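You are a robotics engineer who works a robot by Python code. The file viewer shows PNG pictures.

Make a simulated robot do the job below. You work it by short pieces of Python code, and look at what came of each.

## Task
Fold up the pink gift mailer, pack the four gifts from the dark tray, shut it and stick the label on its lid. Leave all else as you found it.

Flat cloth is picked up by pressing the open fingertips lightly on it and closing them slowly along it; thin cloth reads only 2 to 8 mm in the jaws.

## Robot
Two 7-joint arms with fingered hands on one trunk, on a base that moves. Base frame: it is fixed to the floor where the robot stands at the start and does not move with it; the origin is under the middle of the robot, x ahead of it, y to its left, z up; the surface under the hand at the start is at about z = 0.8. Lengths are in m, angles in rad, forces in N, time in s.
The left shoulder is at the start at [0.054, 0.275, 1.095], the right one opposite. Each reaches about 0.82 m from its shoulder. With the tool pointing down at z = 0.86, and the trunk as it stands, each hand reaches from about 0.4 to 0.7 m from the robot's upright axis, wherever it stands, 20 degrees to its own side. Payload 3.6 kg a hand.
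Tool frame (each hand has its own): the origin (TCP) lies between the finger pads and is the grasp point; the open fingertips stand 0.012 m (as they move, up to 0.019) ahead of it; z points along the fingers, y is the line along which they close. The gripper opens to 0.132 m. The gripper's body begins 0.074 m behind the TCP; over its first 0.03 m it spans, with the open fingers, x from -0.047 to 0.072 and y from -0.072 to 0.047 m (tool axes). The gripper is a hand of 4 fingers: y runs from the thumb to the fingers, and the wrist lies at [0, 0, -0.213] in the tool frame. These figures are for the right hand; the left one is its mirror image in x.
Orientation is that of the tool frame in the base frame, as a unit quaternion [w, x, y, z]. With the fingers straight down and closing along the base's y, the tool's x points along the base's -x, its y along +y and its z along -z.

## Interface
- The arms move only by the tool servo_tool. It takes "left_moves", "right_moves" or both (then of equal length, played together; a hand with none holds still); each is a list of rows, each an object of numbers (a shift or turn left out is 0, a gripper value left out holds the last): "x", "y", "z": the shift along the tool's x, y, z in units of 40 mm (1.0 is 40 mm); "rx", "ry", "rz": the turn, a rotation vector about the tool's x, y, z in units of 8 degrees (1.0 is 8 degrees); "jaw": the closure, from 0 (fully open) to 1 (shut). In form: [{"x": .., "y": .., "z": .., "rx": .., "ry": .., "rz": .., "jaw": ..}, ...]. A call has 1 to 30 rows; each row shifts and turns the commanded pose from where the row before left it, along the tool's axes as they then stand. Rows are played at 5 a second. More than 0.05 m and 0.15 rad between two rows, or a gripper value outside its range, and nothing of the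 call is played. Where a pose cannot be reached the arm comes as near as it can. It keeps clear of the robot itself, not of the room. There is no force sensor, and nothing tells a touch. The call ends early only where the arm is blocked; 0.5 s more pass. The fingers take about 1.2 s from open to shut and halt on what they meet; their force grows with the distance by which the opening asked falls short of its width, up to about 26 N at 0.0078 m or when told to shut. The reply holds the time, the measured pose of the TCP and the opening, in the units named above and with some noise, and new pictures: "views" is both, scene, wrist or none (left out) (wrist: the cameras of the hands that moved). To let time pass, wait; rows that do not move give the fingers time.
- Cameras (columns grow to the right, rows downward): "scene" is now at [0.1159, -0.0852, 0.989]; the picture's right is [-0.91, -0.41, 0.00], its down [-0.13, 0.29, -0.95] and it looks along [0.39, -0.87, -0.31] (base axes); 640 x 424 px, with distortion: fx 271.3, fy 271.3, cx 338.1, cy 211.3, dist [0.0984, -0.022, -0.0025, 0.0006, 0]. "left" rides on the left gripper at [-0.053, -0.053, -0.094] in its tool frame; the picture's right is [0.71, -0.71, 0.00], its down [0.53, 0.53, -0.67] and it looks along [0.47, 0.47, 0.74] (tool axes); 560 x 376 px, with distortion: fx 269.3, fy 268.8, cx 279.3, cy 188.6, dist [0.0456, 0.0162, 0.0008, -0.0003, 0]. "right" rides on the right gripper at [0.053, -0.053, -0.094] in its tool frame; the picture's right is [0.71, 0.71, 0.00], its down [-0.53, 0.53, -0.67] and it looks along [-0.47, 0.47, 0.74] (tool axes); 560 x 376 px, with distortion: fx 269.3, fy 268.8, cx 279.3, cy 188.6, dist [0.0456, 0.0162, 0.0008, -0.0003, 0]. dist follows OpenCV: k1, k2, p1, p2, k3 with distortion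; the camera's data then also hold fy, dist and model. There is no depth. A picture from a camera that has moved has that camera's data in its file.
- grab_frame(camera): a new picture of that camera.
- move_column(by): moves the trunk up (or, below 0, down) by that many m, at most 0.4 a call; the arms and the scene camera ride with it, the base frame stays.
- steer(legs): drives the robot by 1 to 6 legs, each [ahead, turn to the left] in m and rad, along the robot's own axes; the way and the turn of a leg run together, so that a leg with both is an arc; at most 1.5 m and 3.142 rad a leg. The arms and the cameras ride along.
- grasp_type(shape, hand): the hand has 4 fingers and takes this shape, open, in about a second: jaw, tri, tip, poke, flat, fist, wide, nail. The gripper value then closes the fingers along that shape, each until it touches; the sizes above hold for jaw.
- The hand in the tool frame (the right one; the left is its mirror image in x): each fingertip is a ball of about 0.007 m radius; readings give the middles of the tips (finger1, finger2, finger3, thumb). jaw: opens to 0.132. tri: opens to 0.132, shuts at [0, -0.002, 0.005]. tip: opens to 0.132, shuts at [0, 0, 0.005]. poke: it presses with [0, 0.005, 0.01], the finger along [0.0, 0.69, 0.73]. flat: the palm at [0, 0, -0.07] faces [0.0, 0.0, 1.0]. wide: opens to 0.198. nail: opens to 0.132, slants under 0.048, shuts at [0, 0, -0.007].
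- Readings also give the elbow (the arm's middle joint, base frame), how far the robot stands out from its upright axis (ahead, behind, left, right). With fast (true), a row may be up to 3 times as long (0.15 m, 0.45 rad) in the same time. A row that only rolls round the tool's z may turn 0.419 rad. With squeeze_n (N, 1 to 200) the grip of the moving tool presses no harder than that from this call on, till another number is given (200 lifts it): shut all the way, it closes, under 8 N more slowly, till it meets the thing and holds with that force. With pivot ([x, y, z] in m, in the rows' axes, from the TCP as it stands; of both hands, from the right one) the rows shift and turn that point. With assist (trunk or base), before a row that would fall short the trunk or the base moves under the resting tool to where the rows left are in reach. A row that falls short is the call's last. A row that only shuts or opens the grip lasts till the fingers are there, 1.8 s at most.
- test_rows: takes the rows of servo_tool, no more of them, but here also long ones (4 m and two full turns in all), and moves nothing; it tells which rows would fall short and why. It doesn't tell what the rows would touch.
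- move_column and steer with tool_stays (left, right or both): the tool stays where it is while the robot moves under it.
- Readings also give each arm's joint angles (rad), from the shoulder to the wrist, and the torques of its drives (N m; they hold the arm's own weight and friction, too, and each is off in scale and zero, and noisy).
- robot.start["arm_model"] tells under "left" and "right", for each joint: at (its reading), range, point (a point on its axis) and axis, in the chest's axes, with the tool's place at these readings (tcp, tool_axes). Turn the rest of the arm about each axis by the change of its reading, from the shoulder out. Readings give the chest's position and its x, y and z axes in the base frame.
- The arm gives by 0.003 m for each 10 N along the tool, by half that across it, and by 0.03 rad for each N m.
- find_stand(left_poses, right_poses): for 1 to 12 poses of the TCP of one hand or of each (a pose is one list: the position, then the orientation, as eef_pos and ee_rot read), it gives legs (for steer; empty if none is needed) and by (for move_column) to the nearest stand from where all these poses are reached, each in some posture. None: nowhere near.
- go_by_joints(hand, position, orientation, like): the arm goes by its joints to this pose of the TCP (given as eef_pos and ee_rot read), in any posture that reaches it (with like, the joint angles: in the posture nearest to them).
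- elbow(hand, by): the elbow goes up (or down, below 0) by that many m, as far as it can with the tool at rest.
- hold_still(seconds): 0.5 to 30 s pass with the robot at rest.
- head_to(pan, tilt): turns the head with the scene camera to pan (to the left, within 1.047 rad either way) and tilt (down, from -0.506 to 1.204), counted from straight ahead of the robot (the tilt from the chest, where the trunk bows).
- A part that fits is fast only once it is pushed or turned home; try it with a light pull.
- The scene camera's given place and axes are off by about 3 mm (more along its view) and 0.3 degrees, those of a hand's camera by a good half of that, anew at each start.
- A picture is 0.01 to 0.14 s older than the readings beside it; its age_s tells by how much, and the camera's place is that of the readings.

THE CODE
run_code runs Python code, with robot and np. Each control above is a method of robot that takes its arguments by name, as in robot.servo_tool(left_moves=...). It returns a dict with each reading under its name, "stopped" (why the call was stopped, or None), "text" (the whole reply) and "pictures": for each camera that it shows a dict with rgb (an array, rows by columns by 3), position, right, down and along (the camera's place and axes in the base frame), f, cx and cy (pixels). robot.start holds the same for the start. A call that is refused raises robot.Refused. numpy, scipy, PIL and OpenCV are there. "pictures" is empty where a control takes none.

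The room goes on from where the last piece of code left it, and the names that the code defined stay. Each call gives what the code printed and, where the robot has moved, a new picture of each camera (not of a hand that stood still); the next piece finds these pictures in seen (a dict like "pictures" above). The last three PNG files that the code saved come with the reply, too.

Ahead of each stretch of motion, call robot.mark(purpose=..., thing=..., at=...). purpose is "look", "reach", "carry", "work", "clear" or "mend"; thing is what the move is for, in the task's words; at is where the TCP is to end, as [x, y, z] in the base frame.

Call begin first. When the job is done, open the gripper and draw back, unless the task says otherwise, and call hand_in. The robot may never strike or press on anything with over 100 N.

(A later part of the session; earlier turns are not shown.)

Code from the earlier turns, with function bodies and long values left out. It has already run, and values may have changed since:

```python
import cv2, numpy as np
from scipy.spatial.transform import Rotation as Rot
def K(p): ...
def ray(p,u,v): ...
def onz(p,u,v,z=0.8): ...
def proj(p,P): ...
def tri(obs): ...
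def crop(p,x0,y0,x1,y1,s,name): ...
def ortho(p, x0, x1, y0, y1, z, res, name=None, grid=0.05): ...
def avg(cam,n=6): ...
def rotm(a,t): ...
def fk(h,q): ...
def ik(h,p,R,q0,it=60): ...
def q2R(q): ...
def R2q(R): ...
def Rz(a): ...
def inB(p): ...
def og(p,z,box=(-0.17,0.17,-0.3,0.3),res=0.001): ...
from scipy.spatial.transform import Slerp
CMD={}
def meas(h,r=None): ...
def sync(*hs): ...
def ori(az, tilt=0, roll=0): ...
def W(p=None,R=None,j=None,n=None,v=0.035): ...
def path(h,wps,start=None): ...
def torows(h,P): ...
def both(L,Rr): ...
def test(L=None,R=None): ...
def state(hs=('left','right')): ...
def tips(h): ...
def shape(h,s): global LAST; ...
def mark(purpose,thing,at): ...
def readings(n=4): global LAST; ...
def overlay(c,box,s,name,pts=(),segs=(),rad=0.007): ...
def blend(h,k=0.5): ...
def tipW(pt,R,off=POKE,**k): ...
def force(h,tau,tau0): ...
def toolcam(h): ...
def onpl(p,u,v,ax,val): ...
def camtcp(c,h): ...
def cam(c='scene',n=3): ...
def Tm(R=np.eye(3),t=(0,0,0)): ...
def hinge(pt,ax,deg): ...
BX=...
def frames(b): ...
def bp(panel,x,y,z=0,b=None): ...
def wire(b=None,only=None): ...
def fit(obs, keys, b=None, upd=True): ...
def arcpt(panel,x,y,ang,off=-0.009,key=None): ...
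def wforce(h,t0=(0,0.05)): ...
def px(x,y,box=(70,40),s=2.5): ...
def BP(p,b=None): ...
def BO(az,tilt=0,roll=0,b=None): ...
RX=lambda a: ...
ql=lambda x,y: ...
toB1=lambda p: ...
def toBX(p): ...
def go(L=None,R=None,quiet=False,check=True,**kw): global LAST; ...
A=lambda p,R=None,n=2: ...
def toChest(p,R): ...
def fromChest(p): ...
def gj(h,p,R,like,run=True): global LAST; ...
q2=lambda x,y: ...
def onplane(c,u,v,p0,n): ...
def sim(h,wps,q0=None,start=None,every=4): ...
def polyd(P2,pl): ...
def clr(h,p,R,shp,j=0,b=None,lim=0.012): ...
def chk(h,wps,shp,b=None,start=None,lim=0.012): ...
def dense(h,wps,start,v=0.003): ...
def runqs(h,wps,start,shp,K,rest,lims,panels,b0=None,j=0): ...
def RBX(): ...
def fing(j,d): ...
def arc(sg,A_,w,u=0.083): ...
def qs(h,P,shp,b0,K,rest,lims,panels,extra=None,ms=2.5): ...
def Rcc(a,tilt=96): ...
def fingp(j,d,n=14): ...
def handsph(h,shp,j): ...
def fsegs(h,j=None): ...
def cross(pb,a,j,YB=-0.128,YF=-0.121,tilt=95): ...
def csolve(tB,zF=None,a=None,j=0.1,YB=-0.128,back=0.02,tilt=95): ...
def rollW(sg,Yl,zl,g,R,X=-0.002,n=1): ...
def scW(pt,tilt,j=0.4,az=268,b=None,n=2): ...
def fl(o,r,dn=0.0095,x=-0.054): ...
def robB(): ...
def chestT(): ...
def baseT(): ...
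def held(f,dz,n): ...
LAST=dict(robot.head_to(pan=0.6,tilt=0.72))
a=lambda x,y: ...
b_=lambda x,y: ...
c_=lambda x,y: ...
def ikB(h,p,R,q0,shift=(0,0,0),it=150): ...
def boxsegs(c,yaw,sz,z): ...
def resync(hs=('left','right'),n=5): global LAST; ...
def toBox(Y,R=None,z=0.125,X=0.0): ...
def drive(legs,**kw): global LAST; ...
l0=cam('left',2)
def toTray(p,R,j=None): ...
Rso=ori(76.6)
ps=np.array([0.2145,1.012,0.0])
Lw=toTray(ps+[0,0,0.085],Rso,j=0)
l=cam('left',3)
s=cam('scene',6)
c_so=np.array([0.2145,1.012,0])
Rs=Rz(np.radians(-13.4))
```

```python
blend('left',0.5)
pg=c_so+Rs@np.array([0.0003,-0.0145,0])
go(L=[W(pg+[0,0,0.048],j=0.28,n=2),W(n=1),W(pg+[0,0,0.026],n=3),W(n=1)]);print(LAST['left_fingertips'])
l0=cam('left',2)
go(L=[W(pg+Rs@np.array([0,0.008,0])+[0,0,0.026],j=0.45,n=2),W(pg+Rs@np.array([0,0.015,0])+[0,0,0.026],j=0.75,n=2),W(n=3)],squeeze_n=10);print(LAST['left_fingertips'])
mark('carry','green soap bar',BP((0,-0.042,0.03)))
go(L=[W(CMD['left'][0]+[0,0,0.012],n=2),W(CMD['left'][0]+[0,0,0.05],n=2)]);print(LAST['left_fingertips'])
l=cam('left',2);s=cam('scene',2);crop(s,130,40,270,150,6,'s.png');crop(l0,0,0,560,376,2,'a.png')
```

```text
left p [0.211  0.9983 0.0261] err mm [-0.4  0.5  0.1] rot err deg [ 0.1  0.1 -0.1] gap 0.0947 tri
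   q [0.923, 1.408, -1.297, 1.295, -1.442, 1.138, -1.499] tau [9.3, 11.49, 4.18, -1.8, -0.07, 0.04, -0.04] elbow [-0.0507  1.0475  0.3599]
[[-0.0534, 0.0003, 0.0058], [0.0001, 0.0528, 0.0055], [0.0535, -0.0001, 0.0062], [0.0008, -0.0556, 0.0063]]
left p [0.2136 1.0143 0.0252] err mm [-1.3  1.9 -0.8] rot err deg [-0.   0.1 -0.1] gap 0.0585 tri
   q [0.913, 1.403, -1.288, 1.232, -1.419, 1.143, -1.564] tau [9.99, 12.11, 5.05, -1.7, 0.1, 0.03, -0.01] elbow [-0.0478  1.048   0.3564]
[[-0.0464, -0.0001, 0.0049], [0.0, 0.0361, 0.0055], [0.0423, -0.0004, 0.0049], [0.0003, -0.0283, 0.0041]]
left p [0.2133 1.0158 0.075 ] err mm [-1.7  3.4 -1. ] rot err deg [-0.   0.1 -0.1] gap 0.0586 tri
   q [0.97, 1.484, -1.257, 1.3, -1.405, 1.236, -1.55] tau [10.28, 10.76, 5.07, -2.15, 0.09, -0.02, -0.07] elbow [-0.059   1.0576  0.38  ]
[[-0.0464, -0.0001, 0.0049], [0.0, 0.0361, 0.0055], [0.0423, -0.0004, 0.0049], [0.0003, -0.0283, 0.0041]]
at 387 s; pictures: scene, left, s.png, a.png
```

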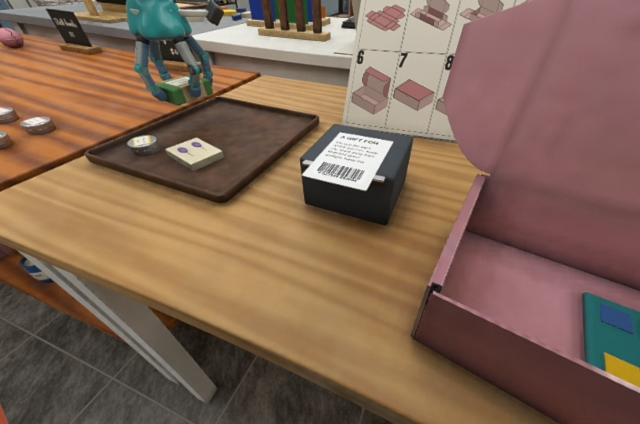

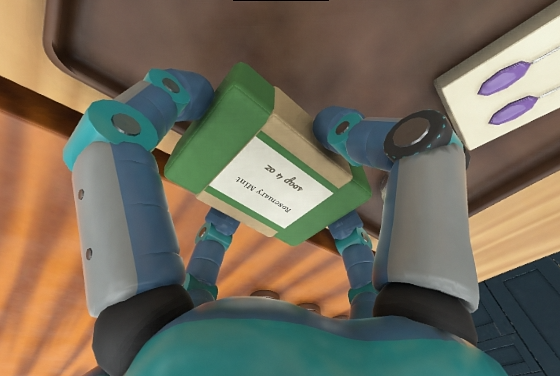

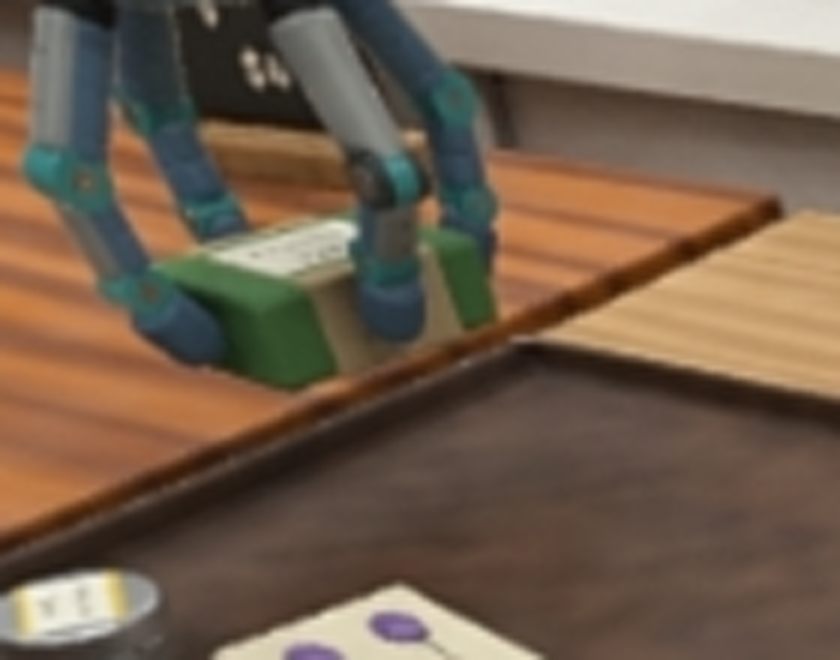

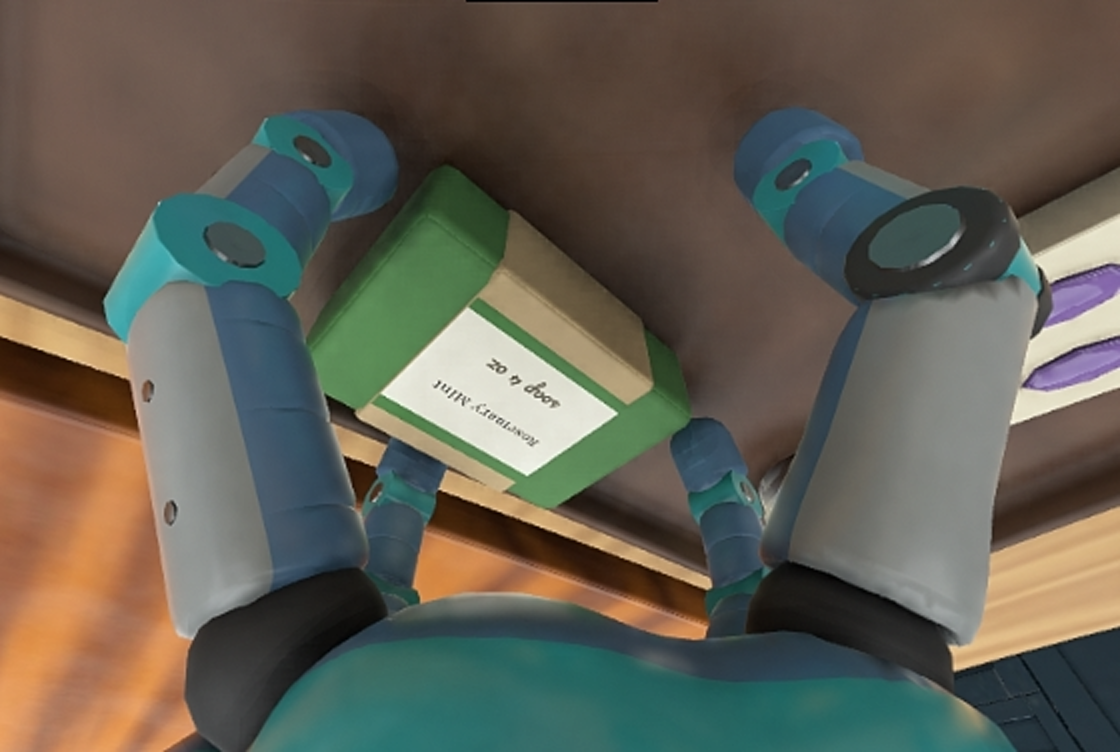

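```python
def toBox(X,Y,R=None,z=0.135):
    R=BO(0) if R is None else R;S=Slerp([0,1],Rot.from_matrix([CMD['left'][1],R]));p=CMD['left'][0]
    return [W(np.array([p[0]-0.04,p[1]-0.05,z-0.005]),S(0.12).as_matrix(),v=0.03),W(np.array([0.01,0.69,z+0.005]),S(0.6).as_matrix(),v=0.04),
            W(BP((-0.012,max(Y+0.06,0.08),z)),R,v=0.04),W(BP((X,Y,z-0.008)),R,n=3)]
Lw=toBox(-0.001,-0.041,z=0.14)+[W(n=1),W(BP((-0.001,-0.041,0.05)),n=4),W(BP((-0.001,-0.041,0.0305)),n=4),W(n=1)]
chk('left',Lw,'jaw',lim=0.005)
go(L=Lw)
l0=cam('left',2)
mark('clear','green soap bar',BP((0,-0.04,0.13)))
go(L=[W(j=0.26,n=3),W(n=2),W(BP((0,-0.041,0.125)),n=4)])
l=cam('left',2)
overlay(l,(0,0,560,376),2,'l.png',segs=wire(BX,['base','F','B']))
```

```text
left p [-0.0306  0.3613  0.0307] err mm [-0.3  0.5  0.2] rot err deg [-0.2  0.2  0.3] gap 0.0578 tri
   q [1.44, 0.035, -1.452, 1.328, -1.756, 1.386, -1.499] tau [13.18, 4.02, 5.3, 0.09, 0.08, 0.01, -0.08] elbow [0.0156 0.642  0.3031]
left p [-0.0305  0.3611  0.1264] err mm [-1.2  0.5  1.4] rot err deg [-0.2  0.2  0.3] gap 0.0961 tri
   q [1.588, 0.106, -1.319, 1.422, -1.628, 1.517, -1.464] tau [12.99, 5.18, 5.3, -1.01, 0.1, -0.01, -0.11] elbow [0.0239 0.6463 0.3566]
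at 398 s; pictures: scene, left, l.png
```

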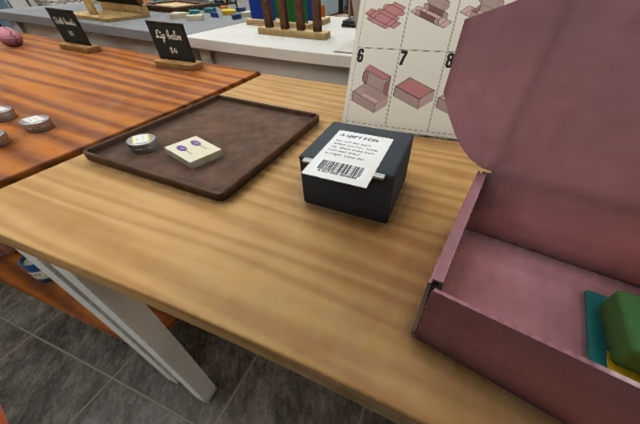

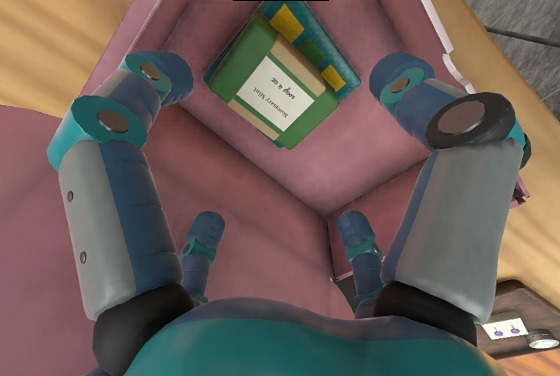

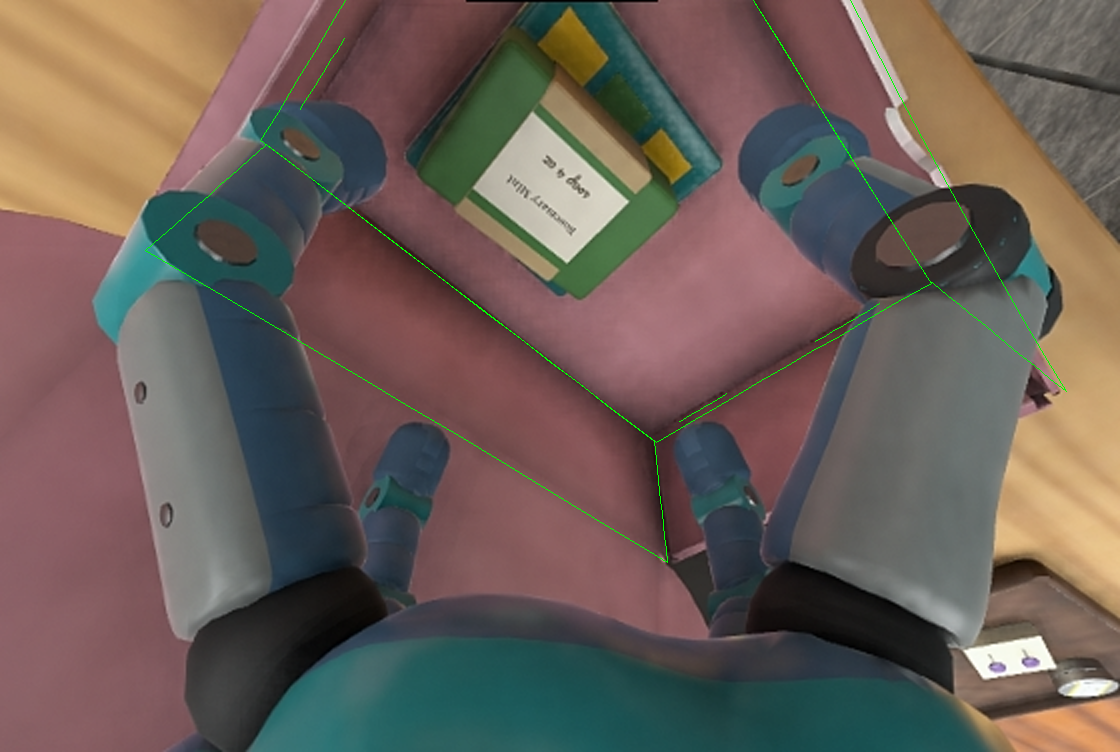

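```python
Rca=ori(-19.3);pca=np.array([0.1045,0.9265,0.0])
mark('reach','cream card pack in the dark tray',pca+[0,0,0.0185])
Lw=toTray(pca+[0,0,0.075],Rca,j=0.26);Lw[2]['p']=pca+[-0.03,-0.05,0.125]
sim('left',Lw+[W(pca+[0,0,0.0185])],every=6);chk('left',Lw,'jaw',lim=0.015)
go(L=Lw)
l=cam('left',3)
overlay(l,(0,0,560,376),2,'l.png',segs=boxsegs(pca,-19.3,(0.0535,0.0765),0.017)+boxsegs((0.093,1.016),0,(0.042,0.042),0.021),pts=tips('left'))
```

```text
0 [ 1.56  0.21 -1.33  1.58 -1.64  1.52 -1.43] 0.0 elbow [0.04 0.68 0.36] wrist [-0.03  0.4   0.34]
6 [ 1.38  0.9  -1.29  2.24 -1.63  1.5  -1.51] 0.0 elbow [0.05 0.89 0.37] wrist [0.   0.61 0.35]
12 [ 1.12  1.65 -1.27  2.25 -1.56  1.27 -2.36] 0.0 elbow [-0.09  1.07  0.42] wrist [0.06 0.84 0.34]
18 [ 0.91  1.59 -1.4   1.9  -1.64  1.   -2.7 ] 0.0 elbow [-0.09  1.08  0.39] wrist [0.1  0.93 0.23]
left p [0.1032 0.9268 0.0759] err mm [-1.3  0.3  0.9] rot err deg [-0.1  0.1  0.1] gap 0.0961 tri
   q [0.937, 1.695, -1.3, 1.972, -1.552, 1.108, -2.724] tau [7.0, 10.18, 4.78, -1.17, -0.01, -0.07, -0.05] elbow [-0.105   1.0808  0.4188]
at 402 s; pictures: scene, left, l.png
```

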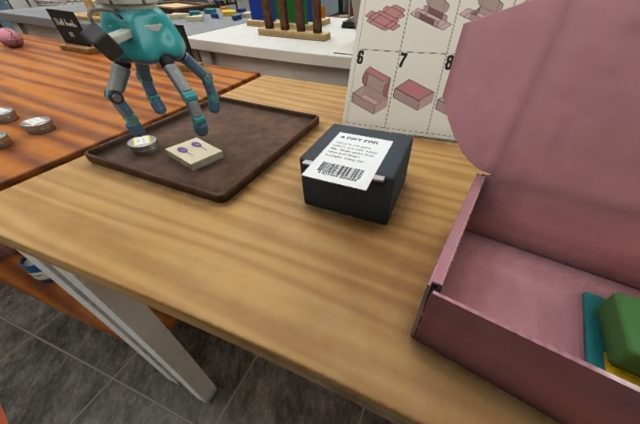

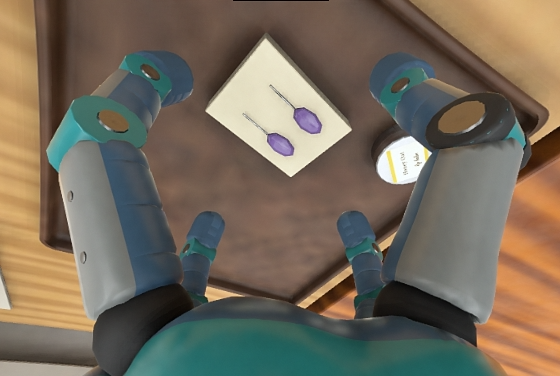

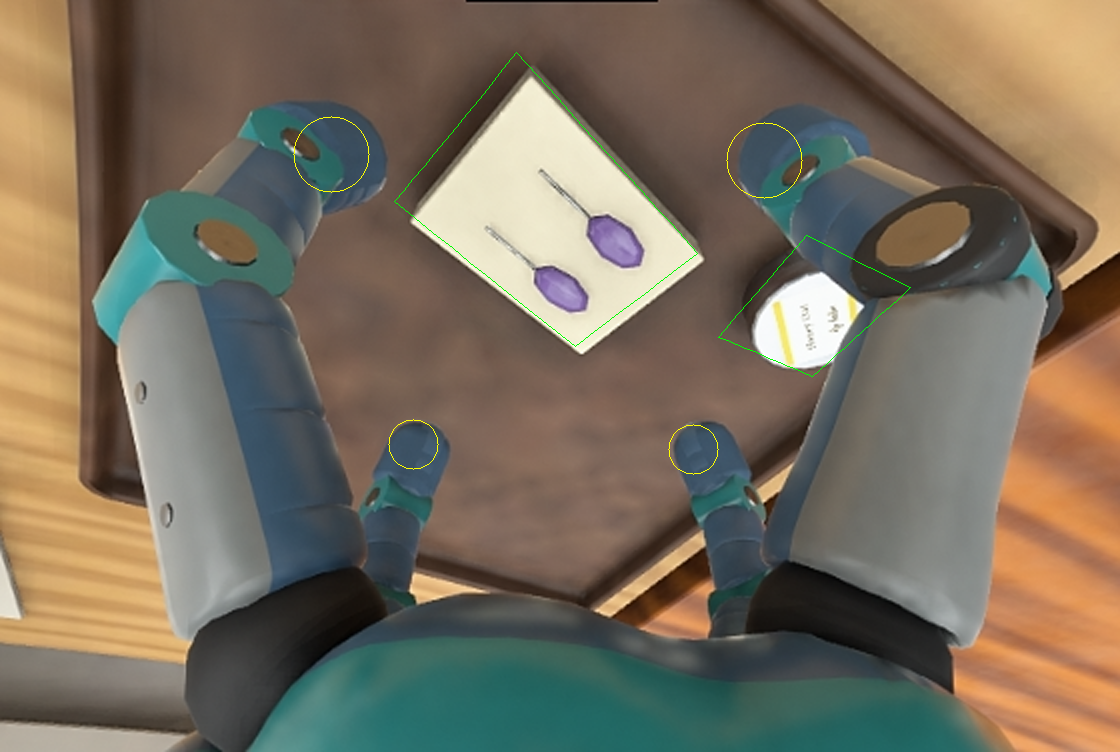

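```python
C=np.array([onz(l,*q2(*p),0.017) for p in [(531,75),(704,258),(582,354),(410,221)]]);print(np.round(C,4),C.mean(0))
pca=C.mean(0)*[1,1,0]+(CMD['left'][0]-meas('left')[0])*[0.5,0.5,0]
print('tin',onz(l,*q2(808,320),0.021))
go(L=[W(pca+[0,0,0.04],n=2),W(pca+[0,0,0.0185],n=3),W(n=1),W(j=0.75,n=3),W(n=3)],squeeze_n=8);print(LAST['left_fingertips'])
mark('carry','cream card pack',BP((0,-0.042,0.048)))
go(L=[W(pca+[0,0,0.03],n=2),W(pca+[0,0,0.07],n=2)]);print(LAST['left_fingertips'])
l=cam('left',2);s=cam('scene',2);crop(s,110,60,250,180,6,'s.png')
```

```text
[[0.0695 0.9042 0.017 ]
 [0.0925 0.9742 0.017 ]
 [0.1443 0.9576 0.017 ]
 [0.121  0.8871 0.017 ]] [0.1068 0.9308 0.017 ]
tin [0.0952 1.0173 0.021 ]
left p [0.1078 0.9305 0.0201] err mm [ 0.3 -0.1  1.6] rot err deg [-0.  -0.2  0.1] gap 0.0631 tri
   q [0.853, 1.595, -1.34, 1.887, -1.641, 1.009, -2.714] tau [7.21, 10.26, 4.46, -0.78, 0.05, 0.01, 0.0] elbow [-0.0906  1.0757  0.3863]
[[-0.0414, 0.0002, 0.005], [-0.0008, 0.0326, 0.0036], [0.0418, 0.0002, 0.0052], [0.0001, -0.0344, 0.0039]]
left p [0.1068 0.9308 0.0707] err mm [-0.7  0.1  0.7] rot err deg [-0.1 -0.1  0.1] gap 0.0631 tri
   q [0.911, 1.684, -1.283, 1.95, -1.555, 1.103, -2.74] tau [7.65, 10.39, 4.99, -0.84, 0.09, 0.12, -0.14] elbow [-0.1072  1.0827  0.4106]
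[[-0.0414, 0.0002, 0.005], [-0.0008, 0.0326, 0.0036], [0.0418, 0.0002, 0.0052], [0.0001, -0.0344, 0.0039]]
at 417 s; pictures: scene, left, s.png
```

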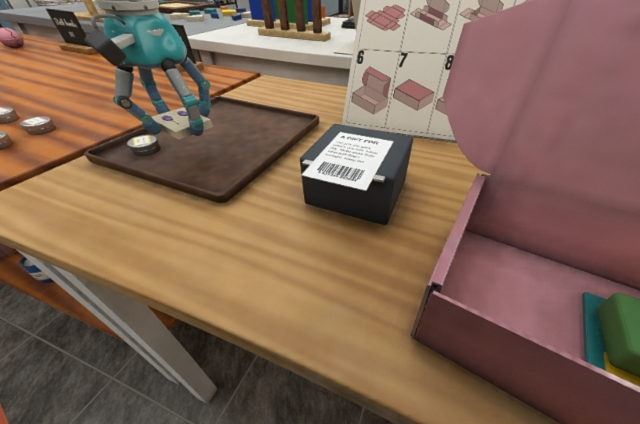

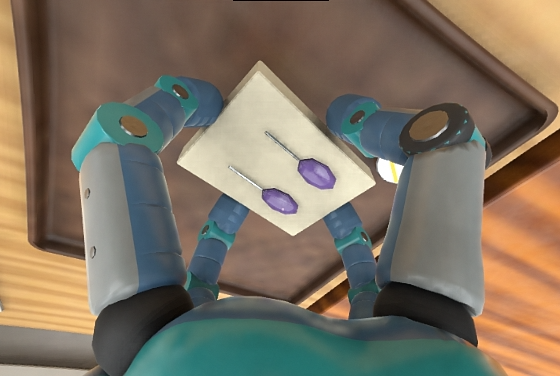

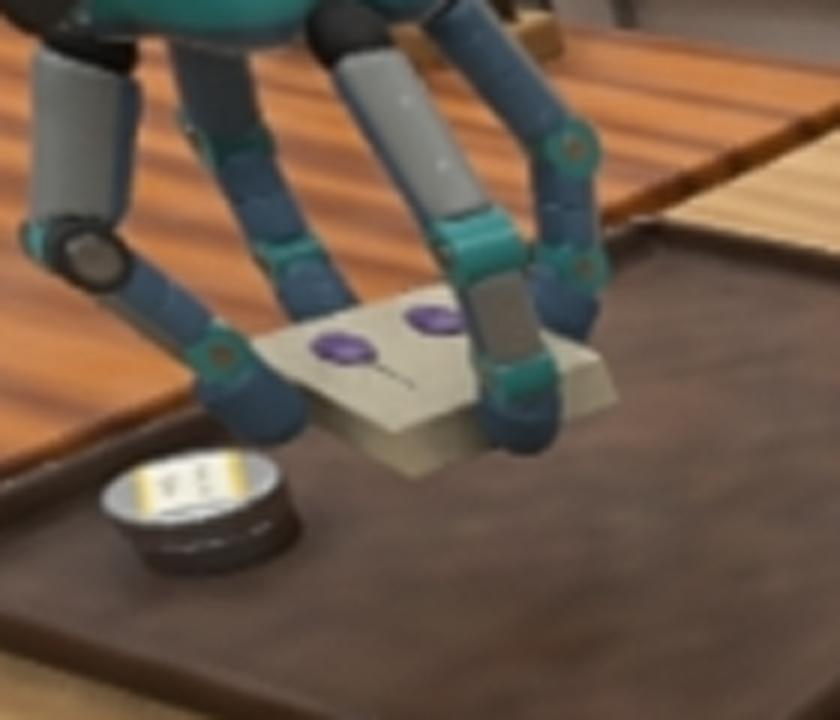

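```python
Lw=toBox(0.002,-0.042,z=0.14)+[W(n=1),W(BP((0.002,-0.042,0.066)),n=3),W(BP((0.002,-0.042,0.0478)),n=4),W(n=1)]
chk('left',Lw,'jaw',lim=0.005)
go(L=Lw)
mark('clear','cream card pack',BP((0,-0.04,0.13)))
go(L=[W(j=0.3,n=3),W(n=2),W(BP((0,-0.041,0.125)),n=3)],squeeze_n=10)
l0=cam('left',2)
overlay(l0,(0,0,560,376),2,'a.png',segs=wire(BX,['base','F','B']))
Rti=ori(45-10.8);pti=np.array([0.0945,1.017,0.0])
mark('reach','round tin in the dark tray',pti+[0,0,0.02])
Lw=toTray(pti+[0,0,0.07],Rti,j=0.45);Lw[2]['p']=pti+[-0.03,-0.06,0.12]
go(L=Lw)
l=cam('left',3)
overlay(l,(0,0,560,376),2,'l.png',segs=boxsegs(pti,34.2,(0.042,0.042),0.021),pts=tips('left'))
```

```text
left p [-0.0268  0.3588  0.0509] err mm [ 0.7 -0.4  3.1] rot err deg [-0.1 -0.1  0.2] gap 0.0627 tri
   q [1.47, 0.044, -1.426, 1.332, -1.735, 1.412, -1.504] tau [11.0, 3.19, 3.26, -1.36, 0.02, -0.19, -0.14] elbow [0.0147 0.6422 0.3159]
left p [-0.0274  0.3618  0.1239] err mm [ 1.9  1.2 -1.1] rot err deg [-0.1 -0.1  0.2] gap 0.0935 tri
   q [1.581, 0.105, -1.325, 1.419, -1.637, 1.515, -1.466] tau [13.2, 4.52, 5.61, -0.9, 0.07, 0.05, -0.09] elbow [0.0239 0.6463 0.359 ]
left p [0.0933 1.0174 0.0681] err mm [-1.2  0.4 -1.9] rot err deg [-0.2  0.1 -0.2] gap 0.0724 tri
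   q [0.799, 1.824, -1.3, 1.836, -1.417, 0.997, -2.115] tau [5.54, 11.05, 4.43, -1.77, -0.06, -0.03, 0.01] elbow [-0.1403  1.0946  0.4343]
at 432 s; pictures: scene, left, a.png, l.png
```

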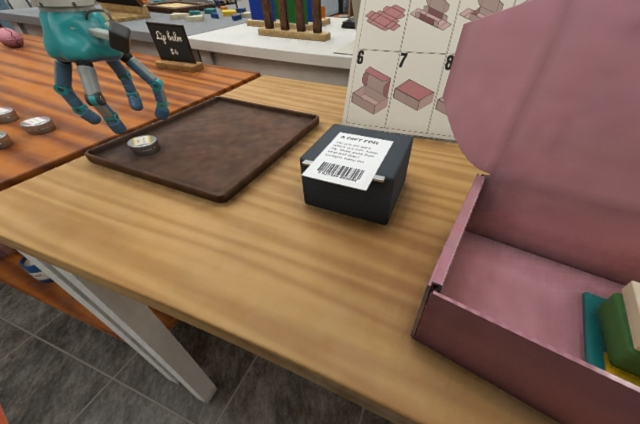

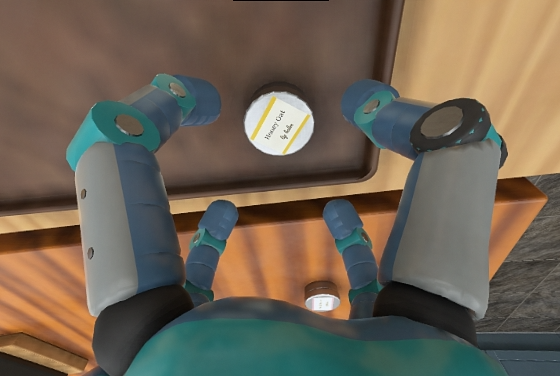

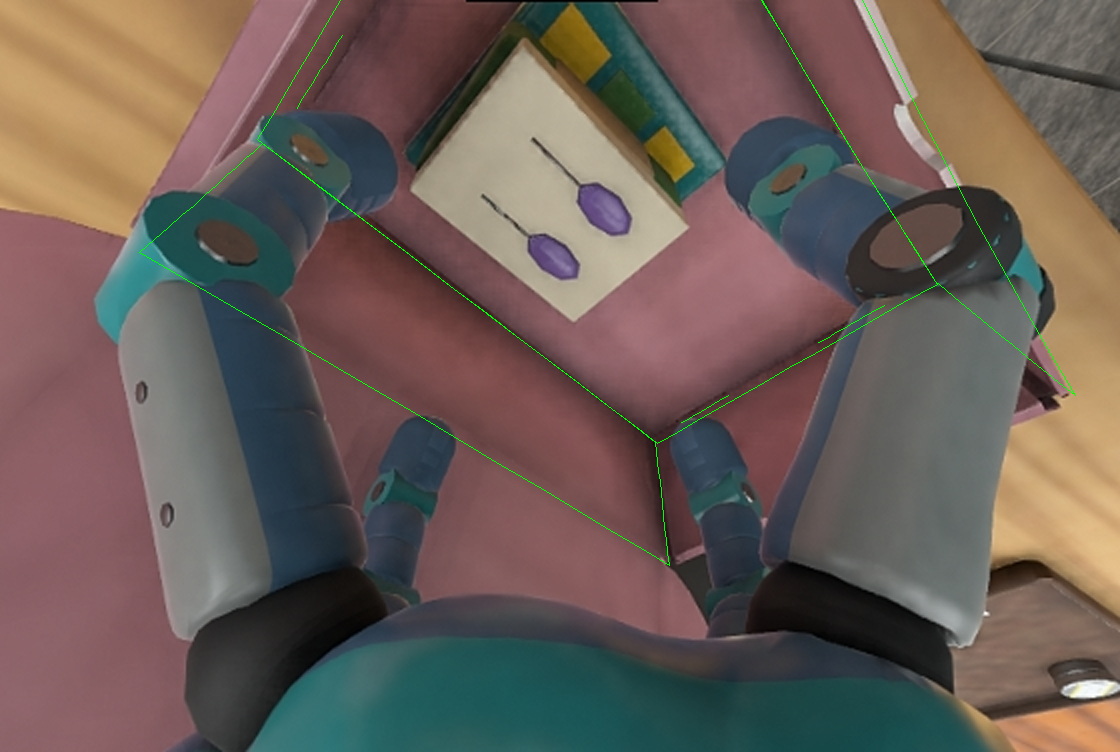

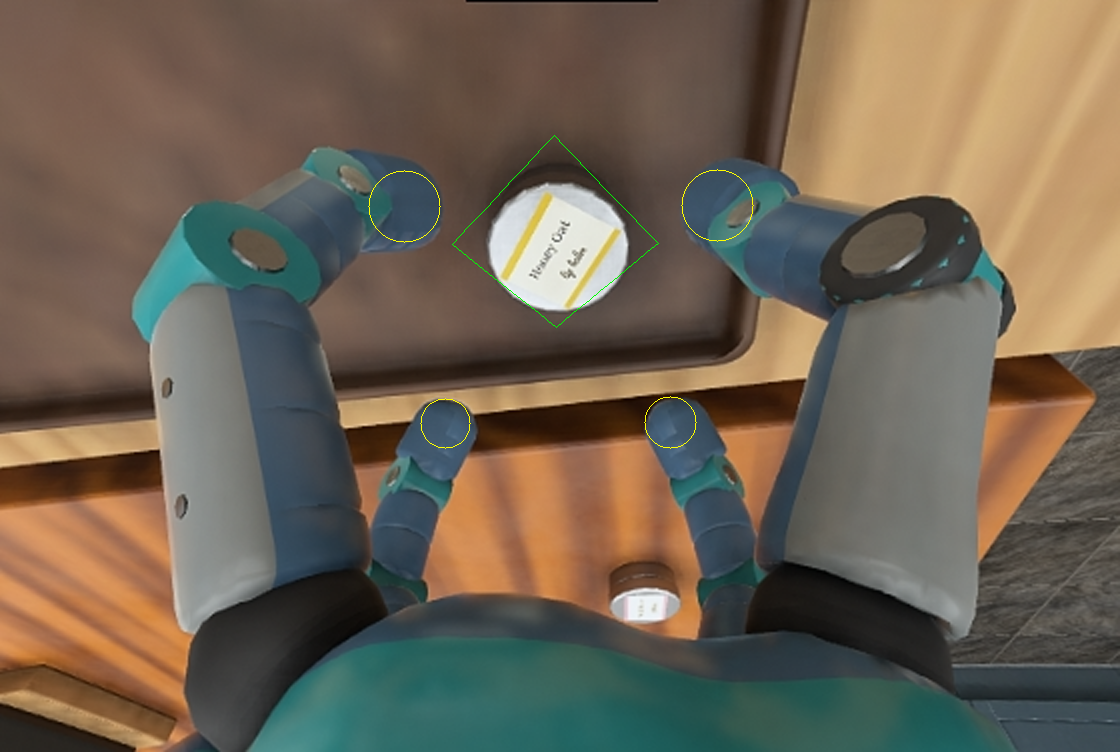

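```python
t=onz(l,*q2(558,248),0.021);print(t);pti=t*[1,1,0]+(CMD['left'][0]-meas('left')[0])*[0.5,0.5,0]
go(L=[W(pti+[0,0,0.04],n=2),W(pti+[0,0,0.0195],n=3),W(n=1),W(j=0.9,n=3),W(n=2)],squeeze_n=10);print(LAST['left_fingertips'])
mark('carry','round tin',BP((0,0.052,0.018)))
go(L=[W(pti+[0,0,0.03],n=2),W(pti+[0,0,0.07],n=2)]);print(LAST['left_fingertips'])
l=cam('left',2);s=cam('scene',2);crop(s,60,60,200,180,6,'s.png')
```

```text
[0.0939 1.0184 0.021 ]
left p [0.0928 1.0179 0.0178] err mm [-1.7 -0.2 -1.7] rot err deg [ 0.   0.  -0.2] gap 0.0391 tri
   q [0.822, 1.73, -1.442, 1.772, -1.473, 0.881, -2.098] tau [6.28, 11.31, 4.2, -1.59, 0.05, -0.01, -0.07] elbow [-0.119   1.0895  0.4128]
[[-0.025, -0.0001, 0.0038], [0.0, 0.025, 0.0053], [0.024, -0.0002, 0.005], [-0.0002, -0.0238, 0.004]]
left p [0.0911 1.0186 0.07  ] err mm [-3.5  0.4 -0. ] rot err deg [ 0.   0.  -0.2] gap 0.0391 tri
   q [0.871, 1.831, -1.384, 1.838, -1.414, 0.984, -2.122] tau [6.21, 10.26, 4.4, -2.27, 0.09, 0.03, -0.12] elbow [-0.1421  1.0902  0.4403]
[[-0.025, -0.0001, 0.0038], [0.0, 0.025, 0.0053], [0.024, -0.0002, 0.005], [-0.0002, -0.0238, 0.004]]
at 438 s; pictures: scene, left, s.png
```

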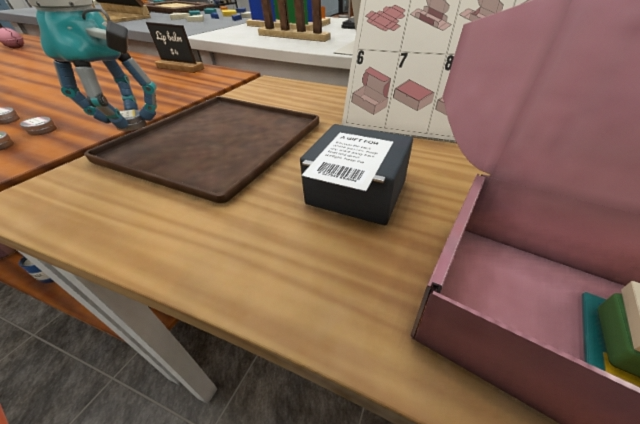

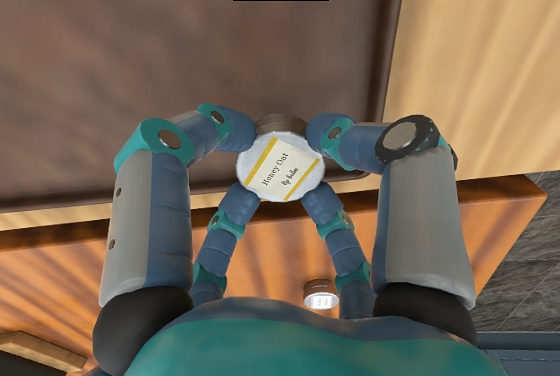

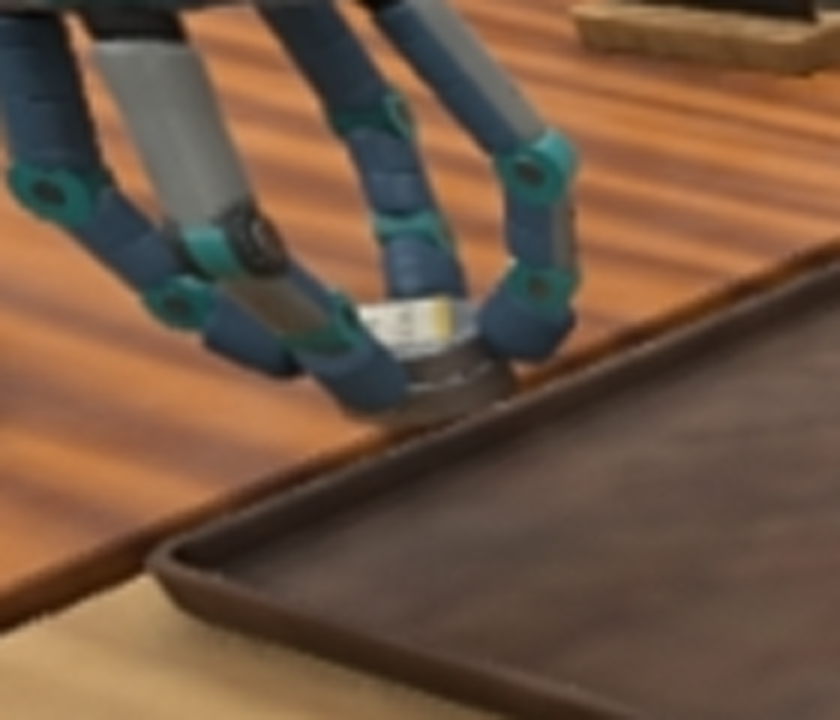

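```python
Lw=toBox(0.0,0.052,R=BO(45),z=0.135)+[W(n=1),W(BP((0,0.052,0.04)),n=4),W(BP((0,0.052,0.0172)),n=4),W(n=1)]
chk('left',Lw,'jaw',lim=0.004)
go(L=Lw)
mark('clear','round tin',BP((0,0.052,0.13)))
go(L=[W(j=0.52,n=3),W(n=2),W(BP((0,0.052,0.13)),n=4)])
l=cam('left',2)
overlay(l,(0,0,560,376),2,'a.png',segs=wire(BX,['base','F','B']))
```

```text
left 27 [0.    0.052 0.017] {'base': ('f1tip', 2)}
left 28 [0.    0.052 0.017] {'base': ('f1tip', 2)}
left p [-0.0125  0.4524  0.0211] err mm [-0.6  0.4  3.9] rot err deg [-0.2 -0.2 -0.2] gap 0.0401 tri
   q [1.311, 0.312, -1.457, 1.667, -1.862, 1.401, -0.675] tau [8.88, 2.78, 1.92, -0.25, 0.11, -0.61, -0.03] elbow [0.0453 0.7317 0.2917]
left p [-0.0122  0.4543  0.1289] err mm [-0.3  2.3 -1.1] rot err deg [ 0.   0.1 -0.3] gap 0.0631 tri
   q [1.468, 0.389, -1.302, 1.785, -1.672, 1.546, -0.63] tau [13.21, 4.92, 5.73, -0.88, 0.06, 0.0, -0.03] elbow [0.0568 0.736  0.3486]
at 447 s; pictures: scene, left, a.png
```

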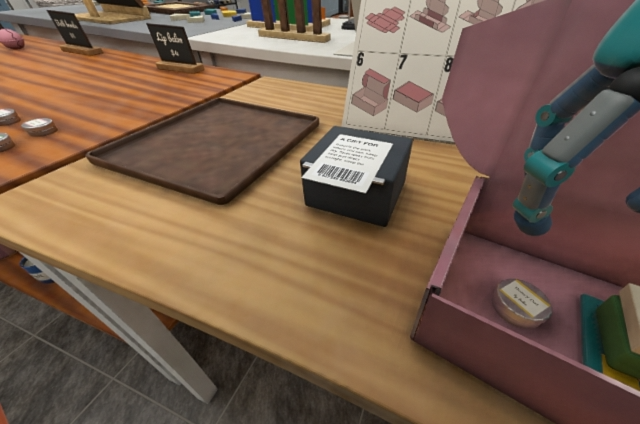

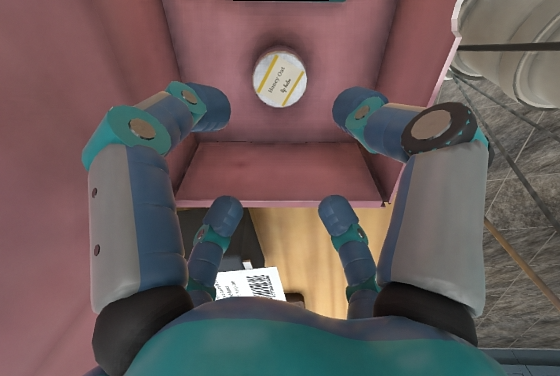

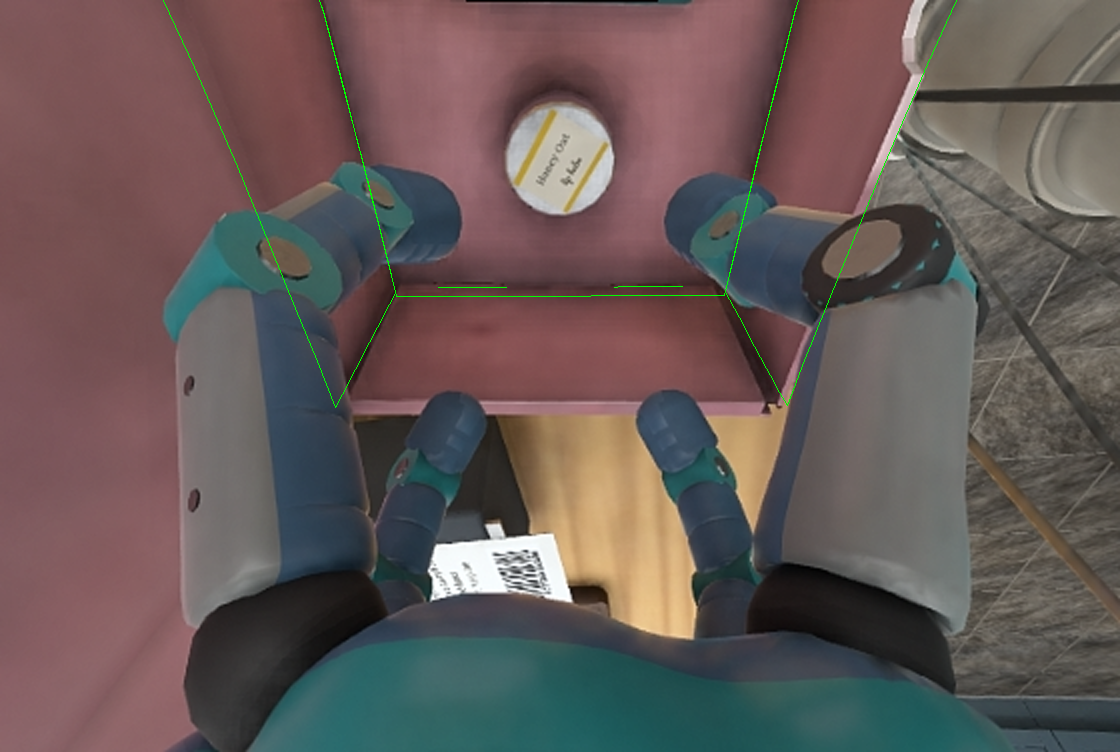

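```python
mark('reach','dust flaps of the mailer lid',BP((0.1,0.158,0.2)))
LAST=dict(robot.move_column(by=0.16));print(LAST['stopped'])
LAST=dict(robot.head_to(pan=-0.2,tilt=0.8));sync();state()
s=cam('scene',5);print(s['position'],toBX(s['position']),robB())
overlay(s,(0,0,640,424),2,'s.png',segs=wire(BX))
```

```text
None
left p [-0.0123  0.4516  0.288 ] err mm [0. 0. 0.] rot err deg [0. 0. 0.] gap 0.0631 tri
   q [1.503, 0.391, -1.353, 1.765, -1.627, 1.492, -0.641] tau [13.53, 5.05, 5.71, -0.82, 0.02, 0.02, -0.08] elbow [0.0524 0.7317 0.5295]
right p [-0.1465  0.1133  0.3158] err mm [0. 0. 0.] rot err deg [0. 0. 0.] gap 0.0662 jaw
   q [1.056, 1.682, -1.131, 2.347, -1.501, 1.342, 1.864] tau [7.25, 6.59, 5.02, -1.02, 0.1, 0.05, -0.03] elbow [-0.3831 -0.0412  0.5961]
[-0.2072  0.4917  0.4007] [-0.1993  0.0545  0.4007] (array([-0.355,  0.545]), np.float64(-14.3))
at 451 s; pictures: scene, right, left, s.png
```

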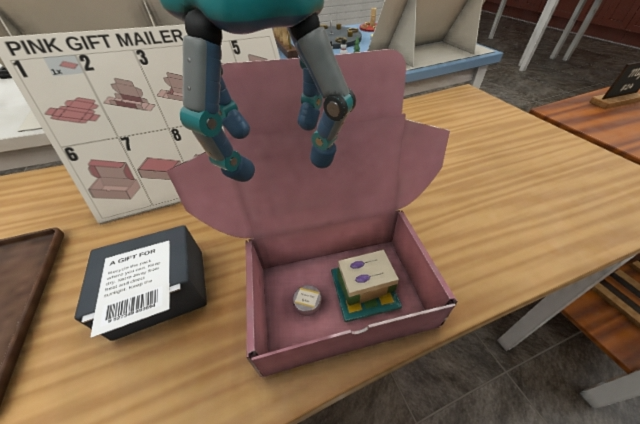

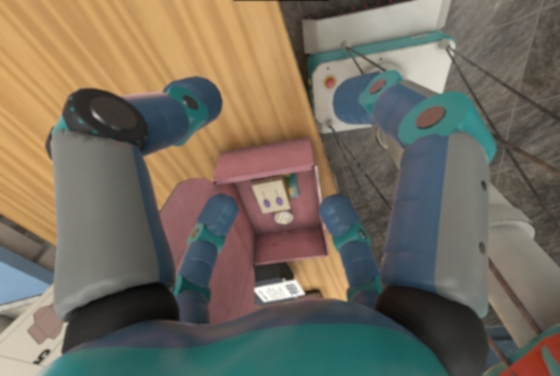

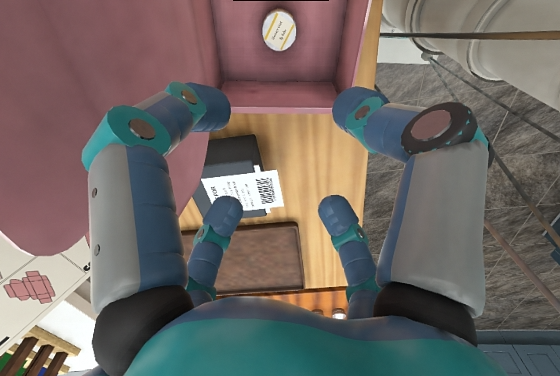

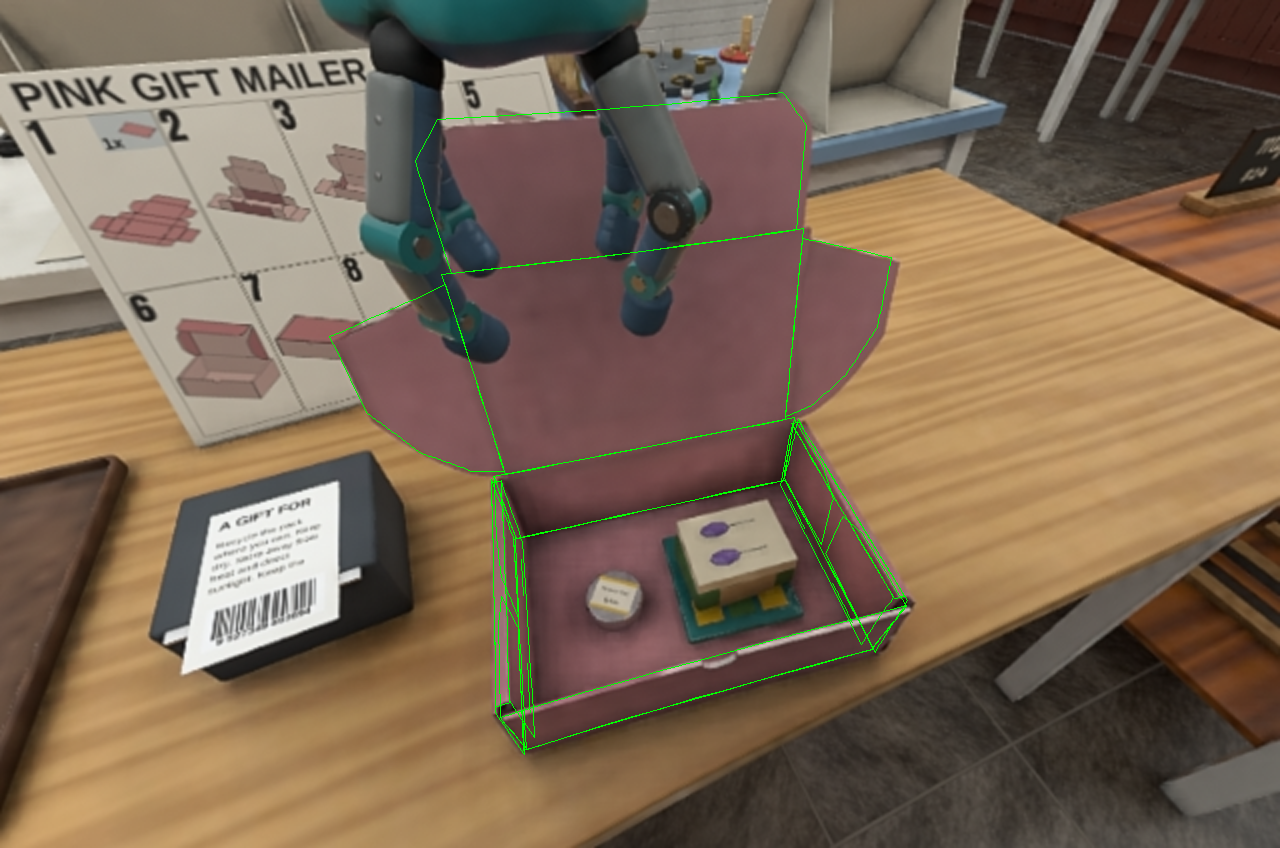

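```python
print(BX)
state()
```

```text
{'x': -0.021626663473275708, 'y': 0.40087489734655624, 'th': -10.778177549162804, 'z': 0.002, 'pitch': 0, 'roll': 0, 'F': 86.48905507742123, 'B': 86.6154250904217, 'L': -7, 'T': 0, 'eFL': 90, 'eFR': 90, 'eBL': 90, 'eBR': 90, 'oL': 90, 'oR': 90, 'sL': 90, 'sR': 90, 'iL': 90, 'iR': 90, 'dL': -0.537138347642289, 'dR': 0}
left p [-0.0123  0.4516  0.288 ] err mm [0. 0. 0.] rot err deg [0. 0. 0.] gap 0.0631 tri
   q [1.503, 0.391, -1.353, 1.765, -1.627, 1.492, -0.641] tau [13.53, 5.05, 5.71, -0.82, 0.02, 0.02, -0.08] elbow [0.0524 0.7317 0.5295]
right p [-0.1465  0.1133  0.3158] err mm [0. 0. 0.] rot err deg [0. 0. 0.] gap 0.0662 jaw
   q [1.056, 1.682, -1.131, 2.347, -1.501, 1.342, 1.864] tau [7.25, 6.59, 5.02, -1.02, 0.1, 0.05, -0.03] elbow [-0.3831 -0.0412  0.5961]
at 451 s; pictures: none, as the robot has not moved
```

```python
c0=cam('scene'); cl=cam('left'); cr=cam('right')
from PIL import Image
Image.fromarray(c0['rgb'].astype('uint8')).resize((1280,848),Image.LANCZOS).save('s0.png')
Image.fromarray(cl['rgb'].astype('uint8')).resize((1120,752),Image.LANCZOS).save('l0.png')
Image.fromarray(cr['rgb'].astype('uint8')).resize((1120,752),Image.LANCZOS).save('r0.png')
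```

```text
at 451 s; pictures: s0.png, l0.png, r0.png
```

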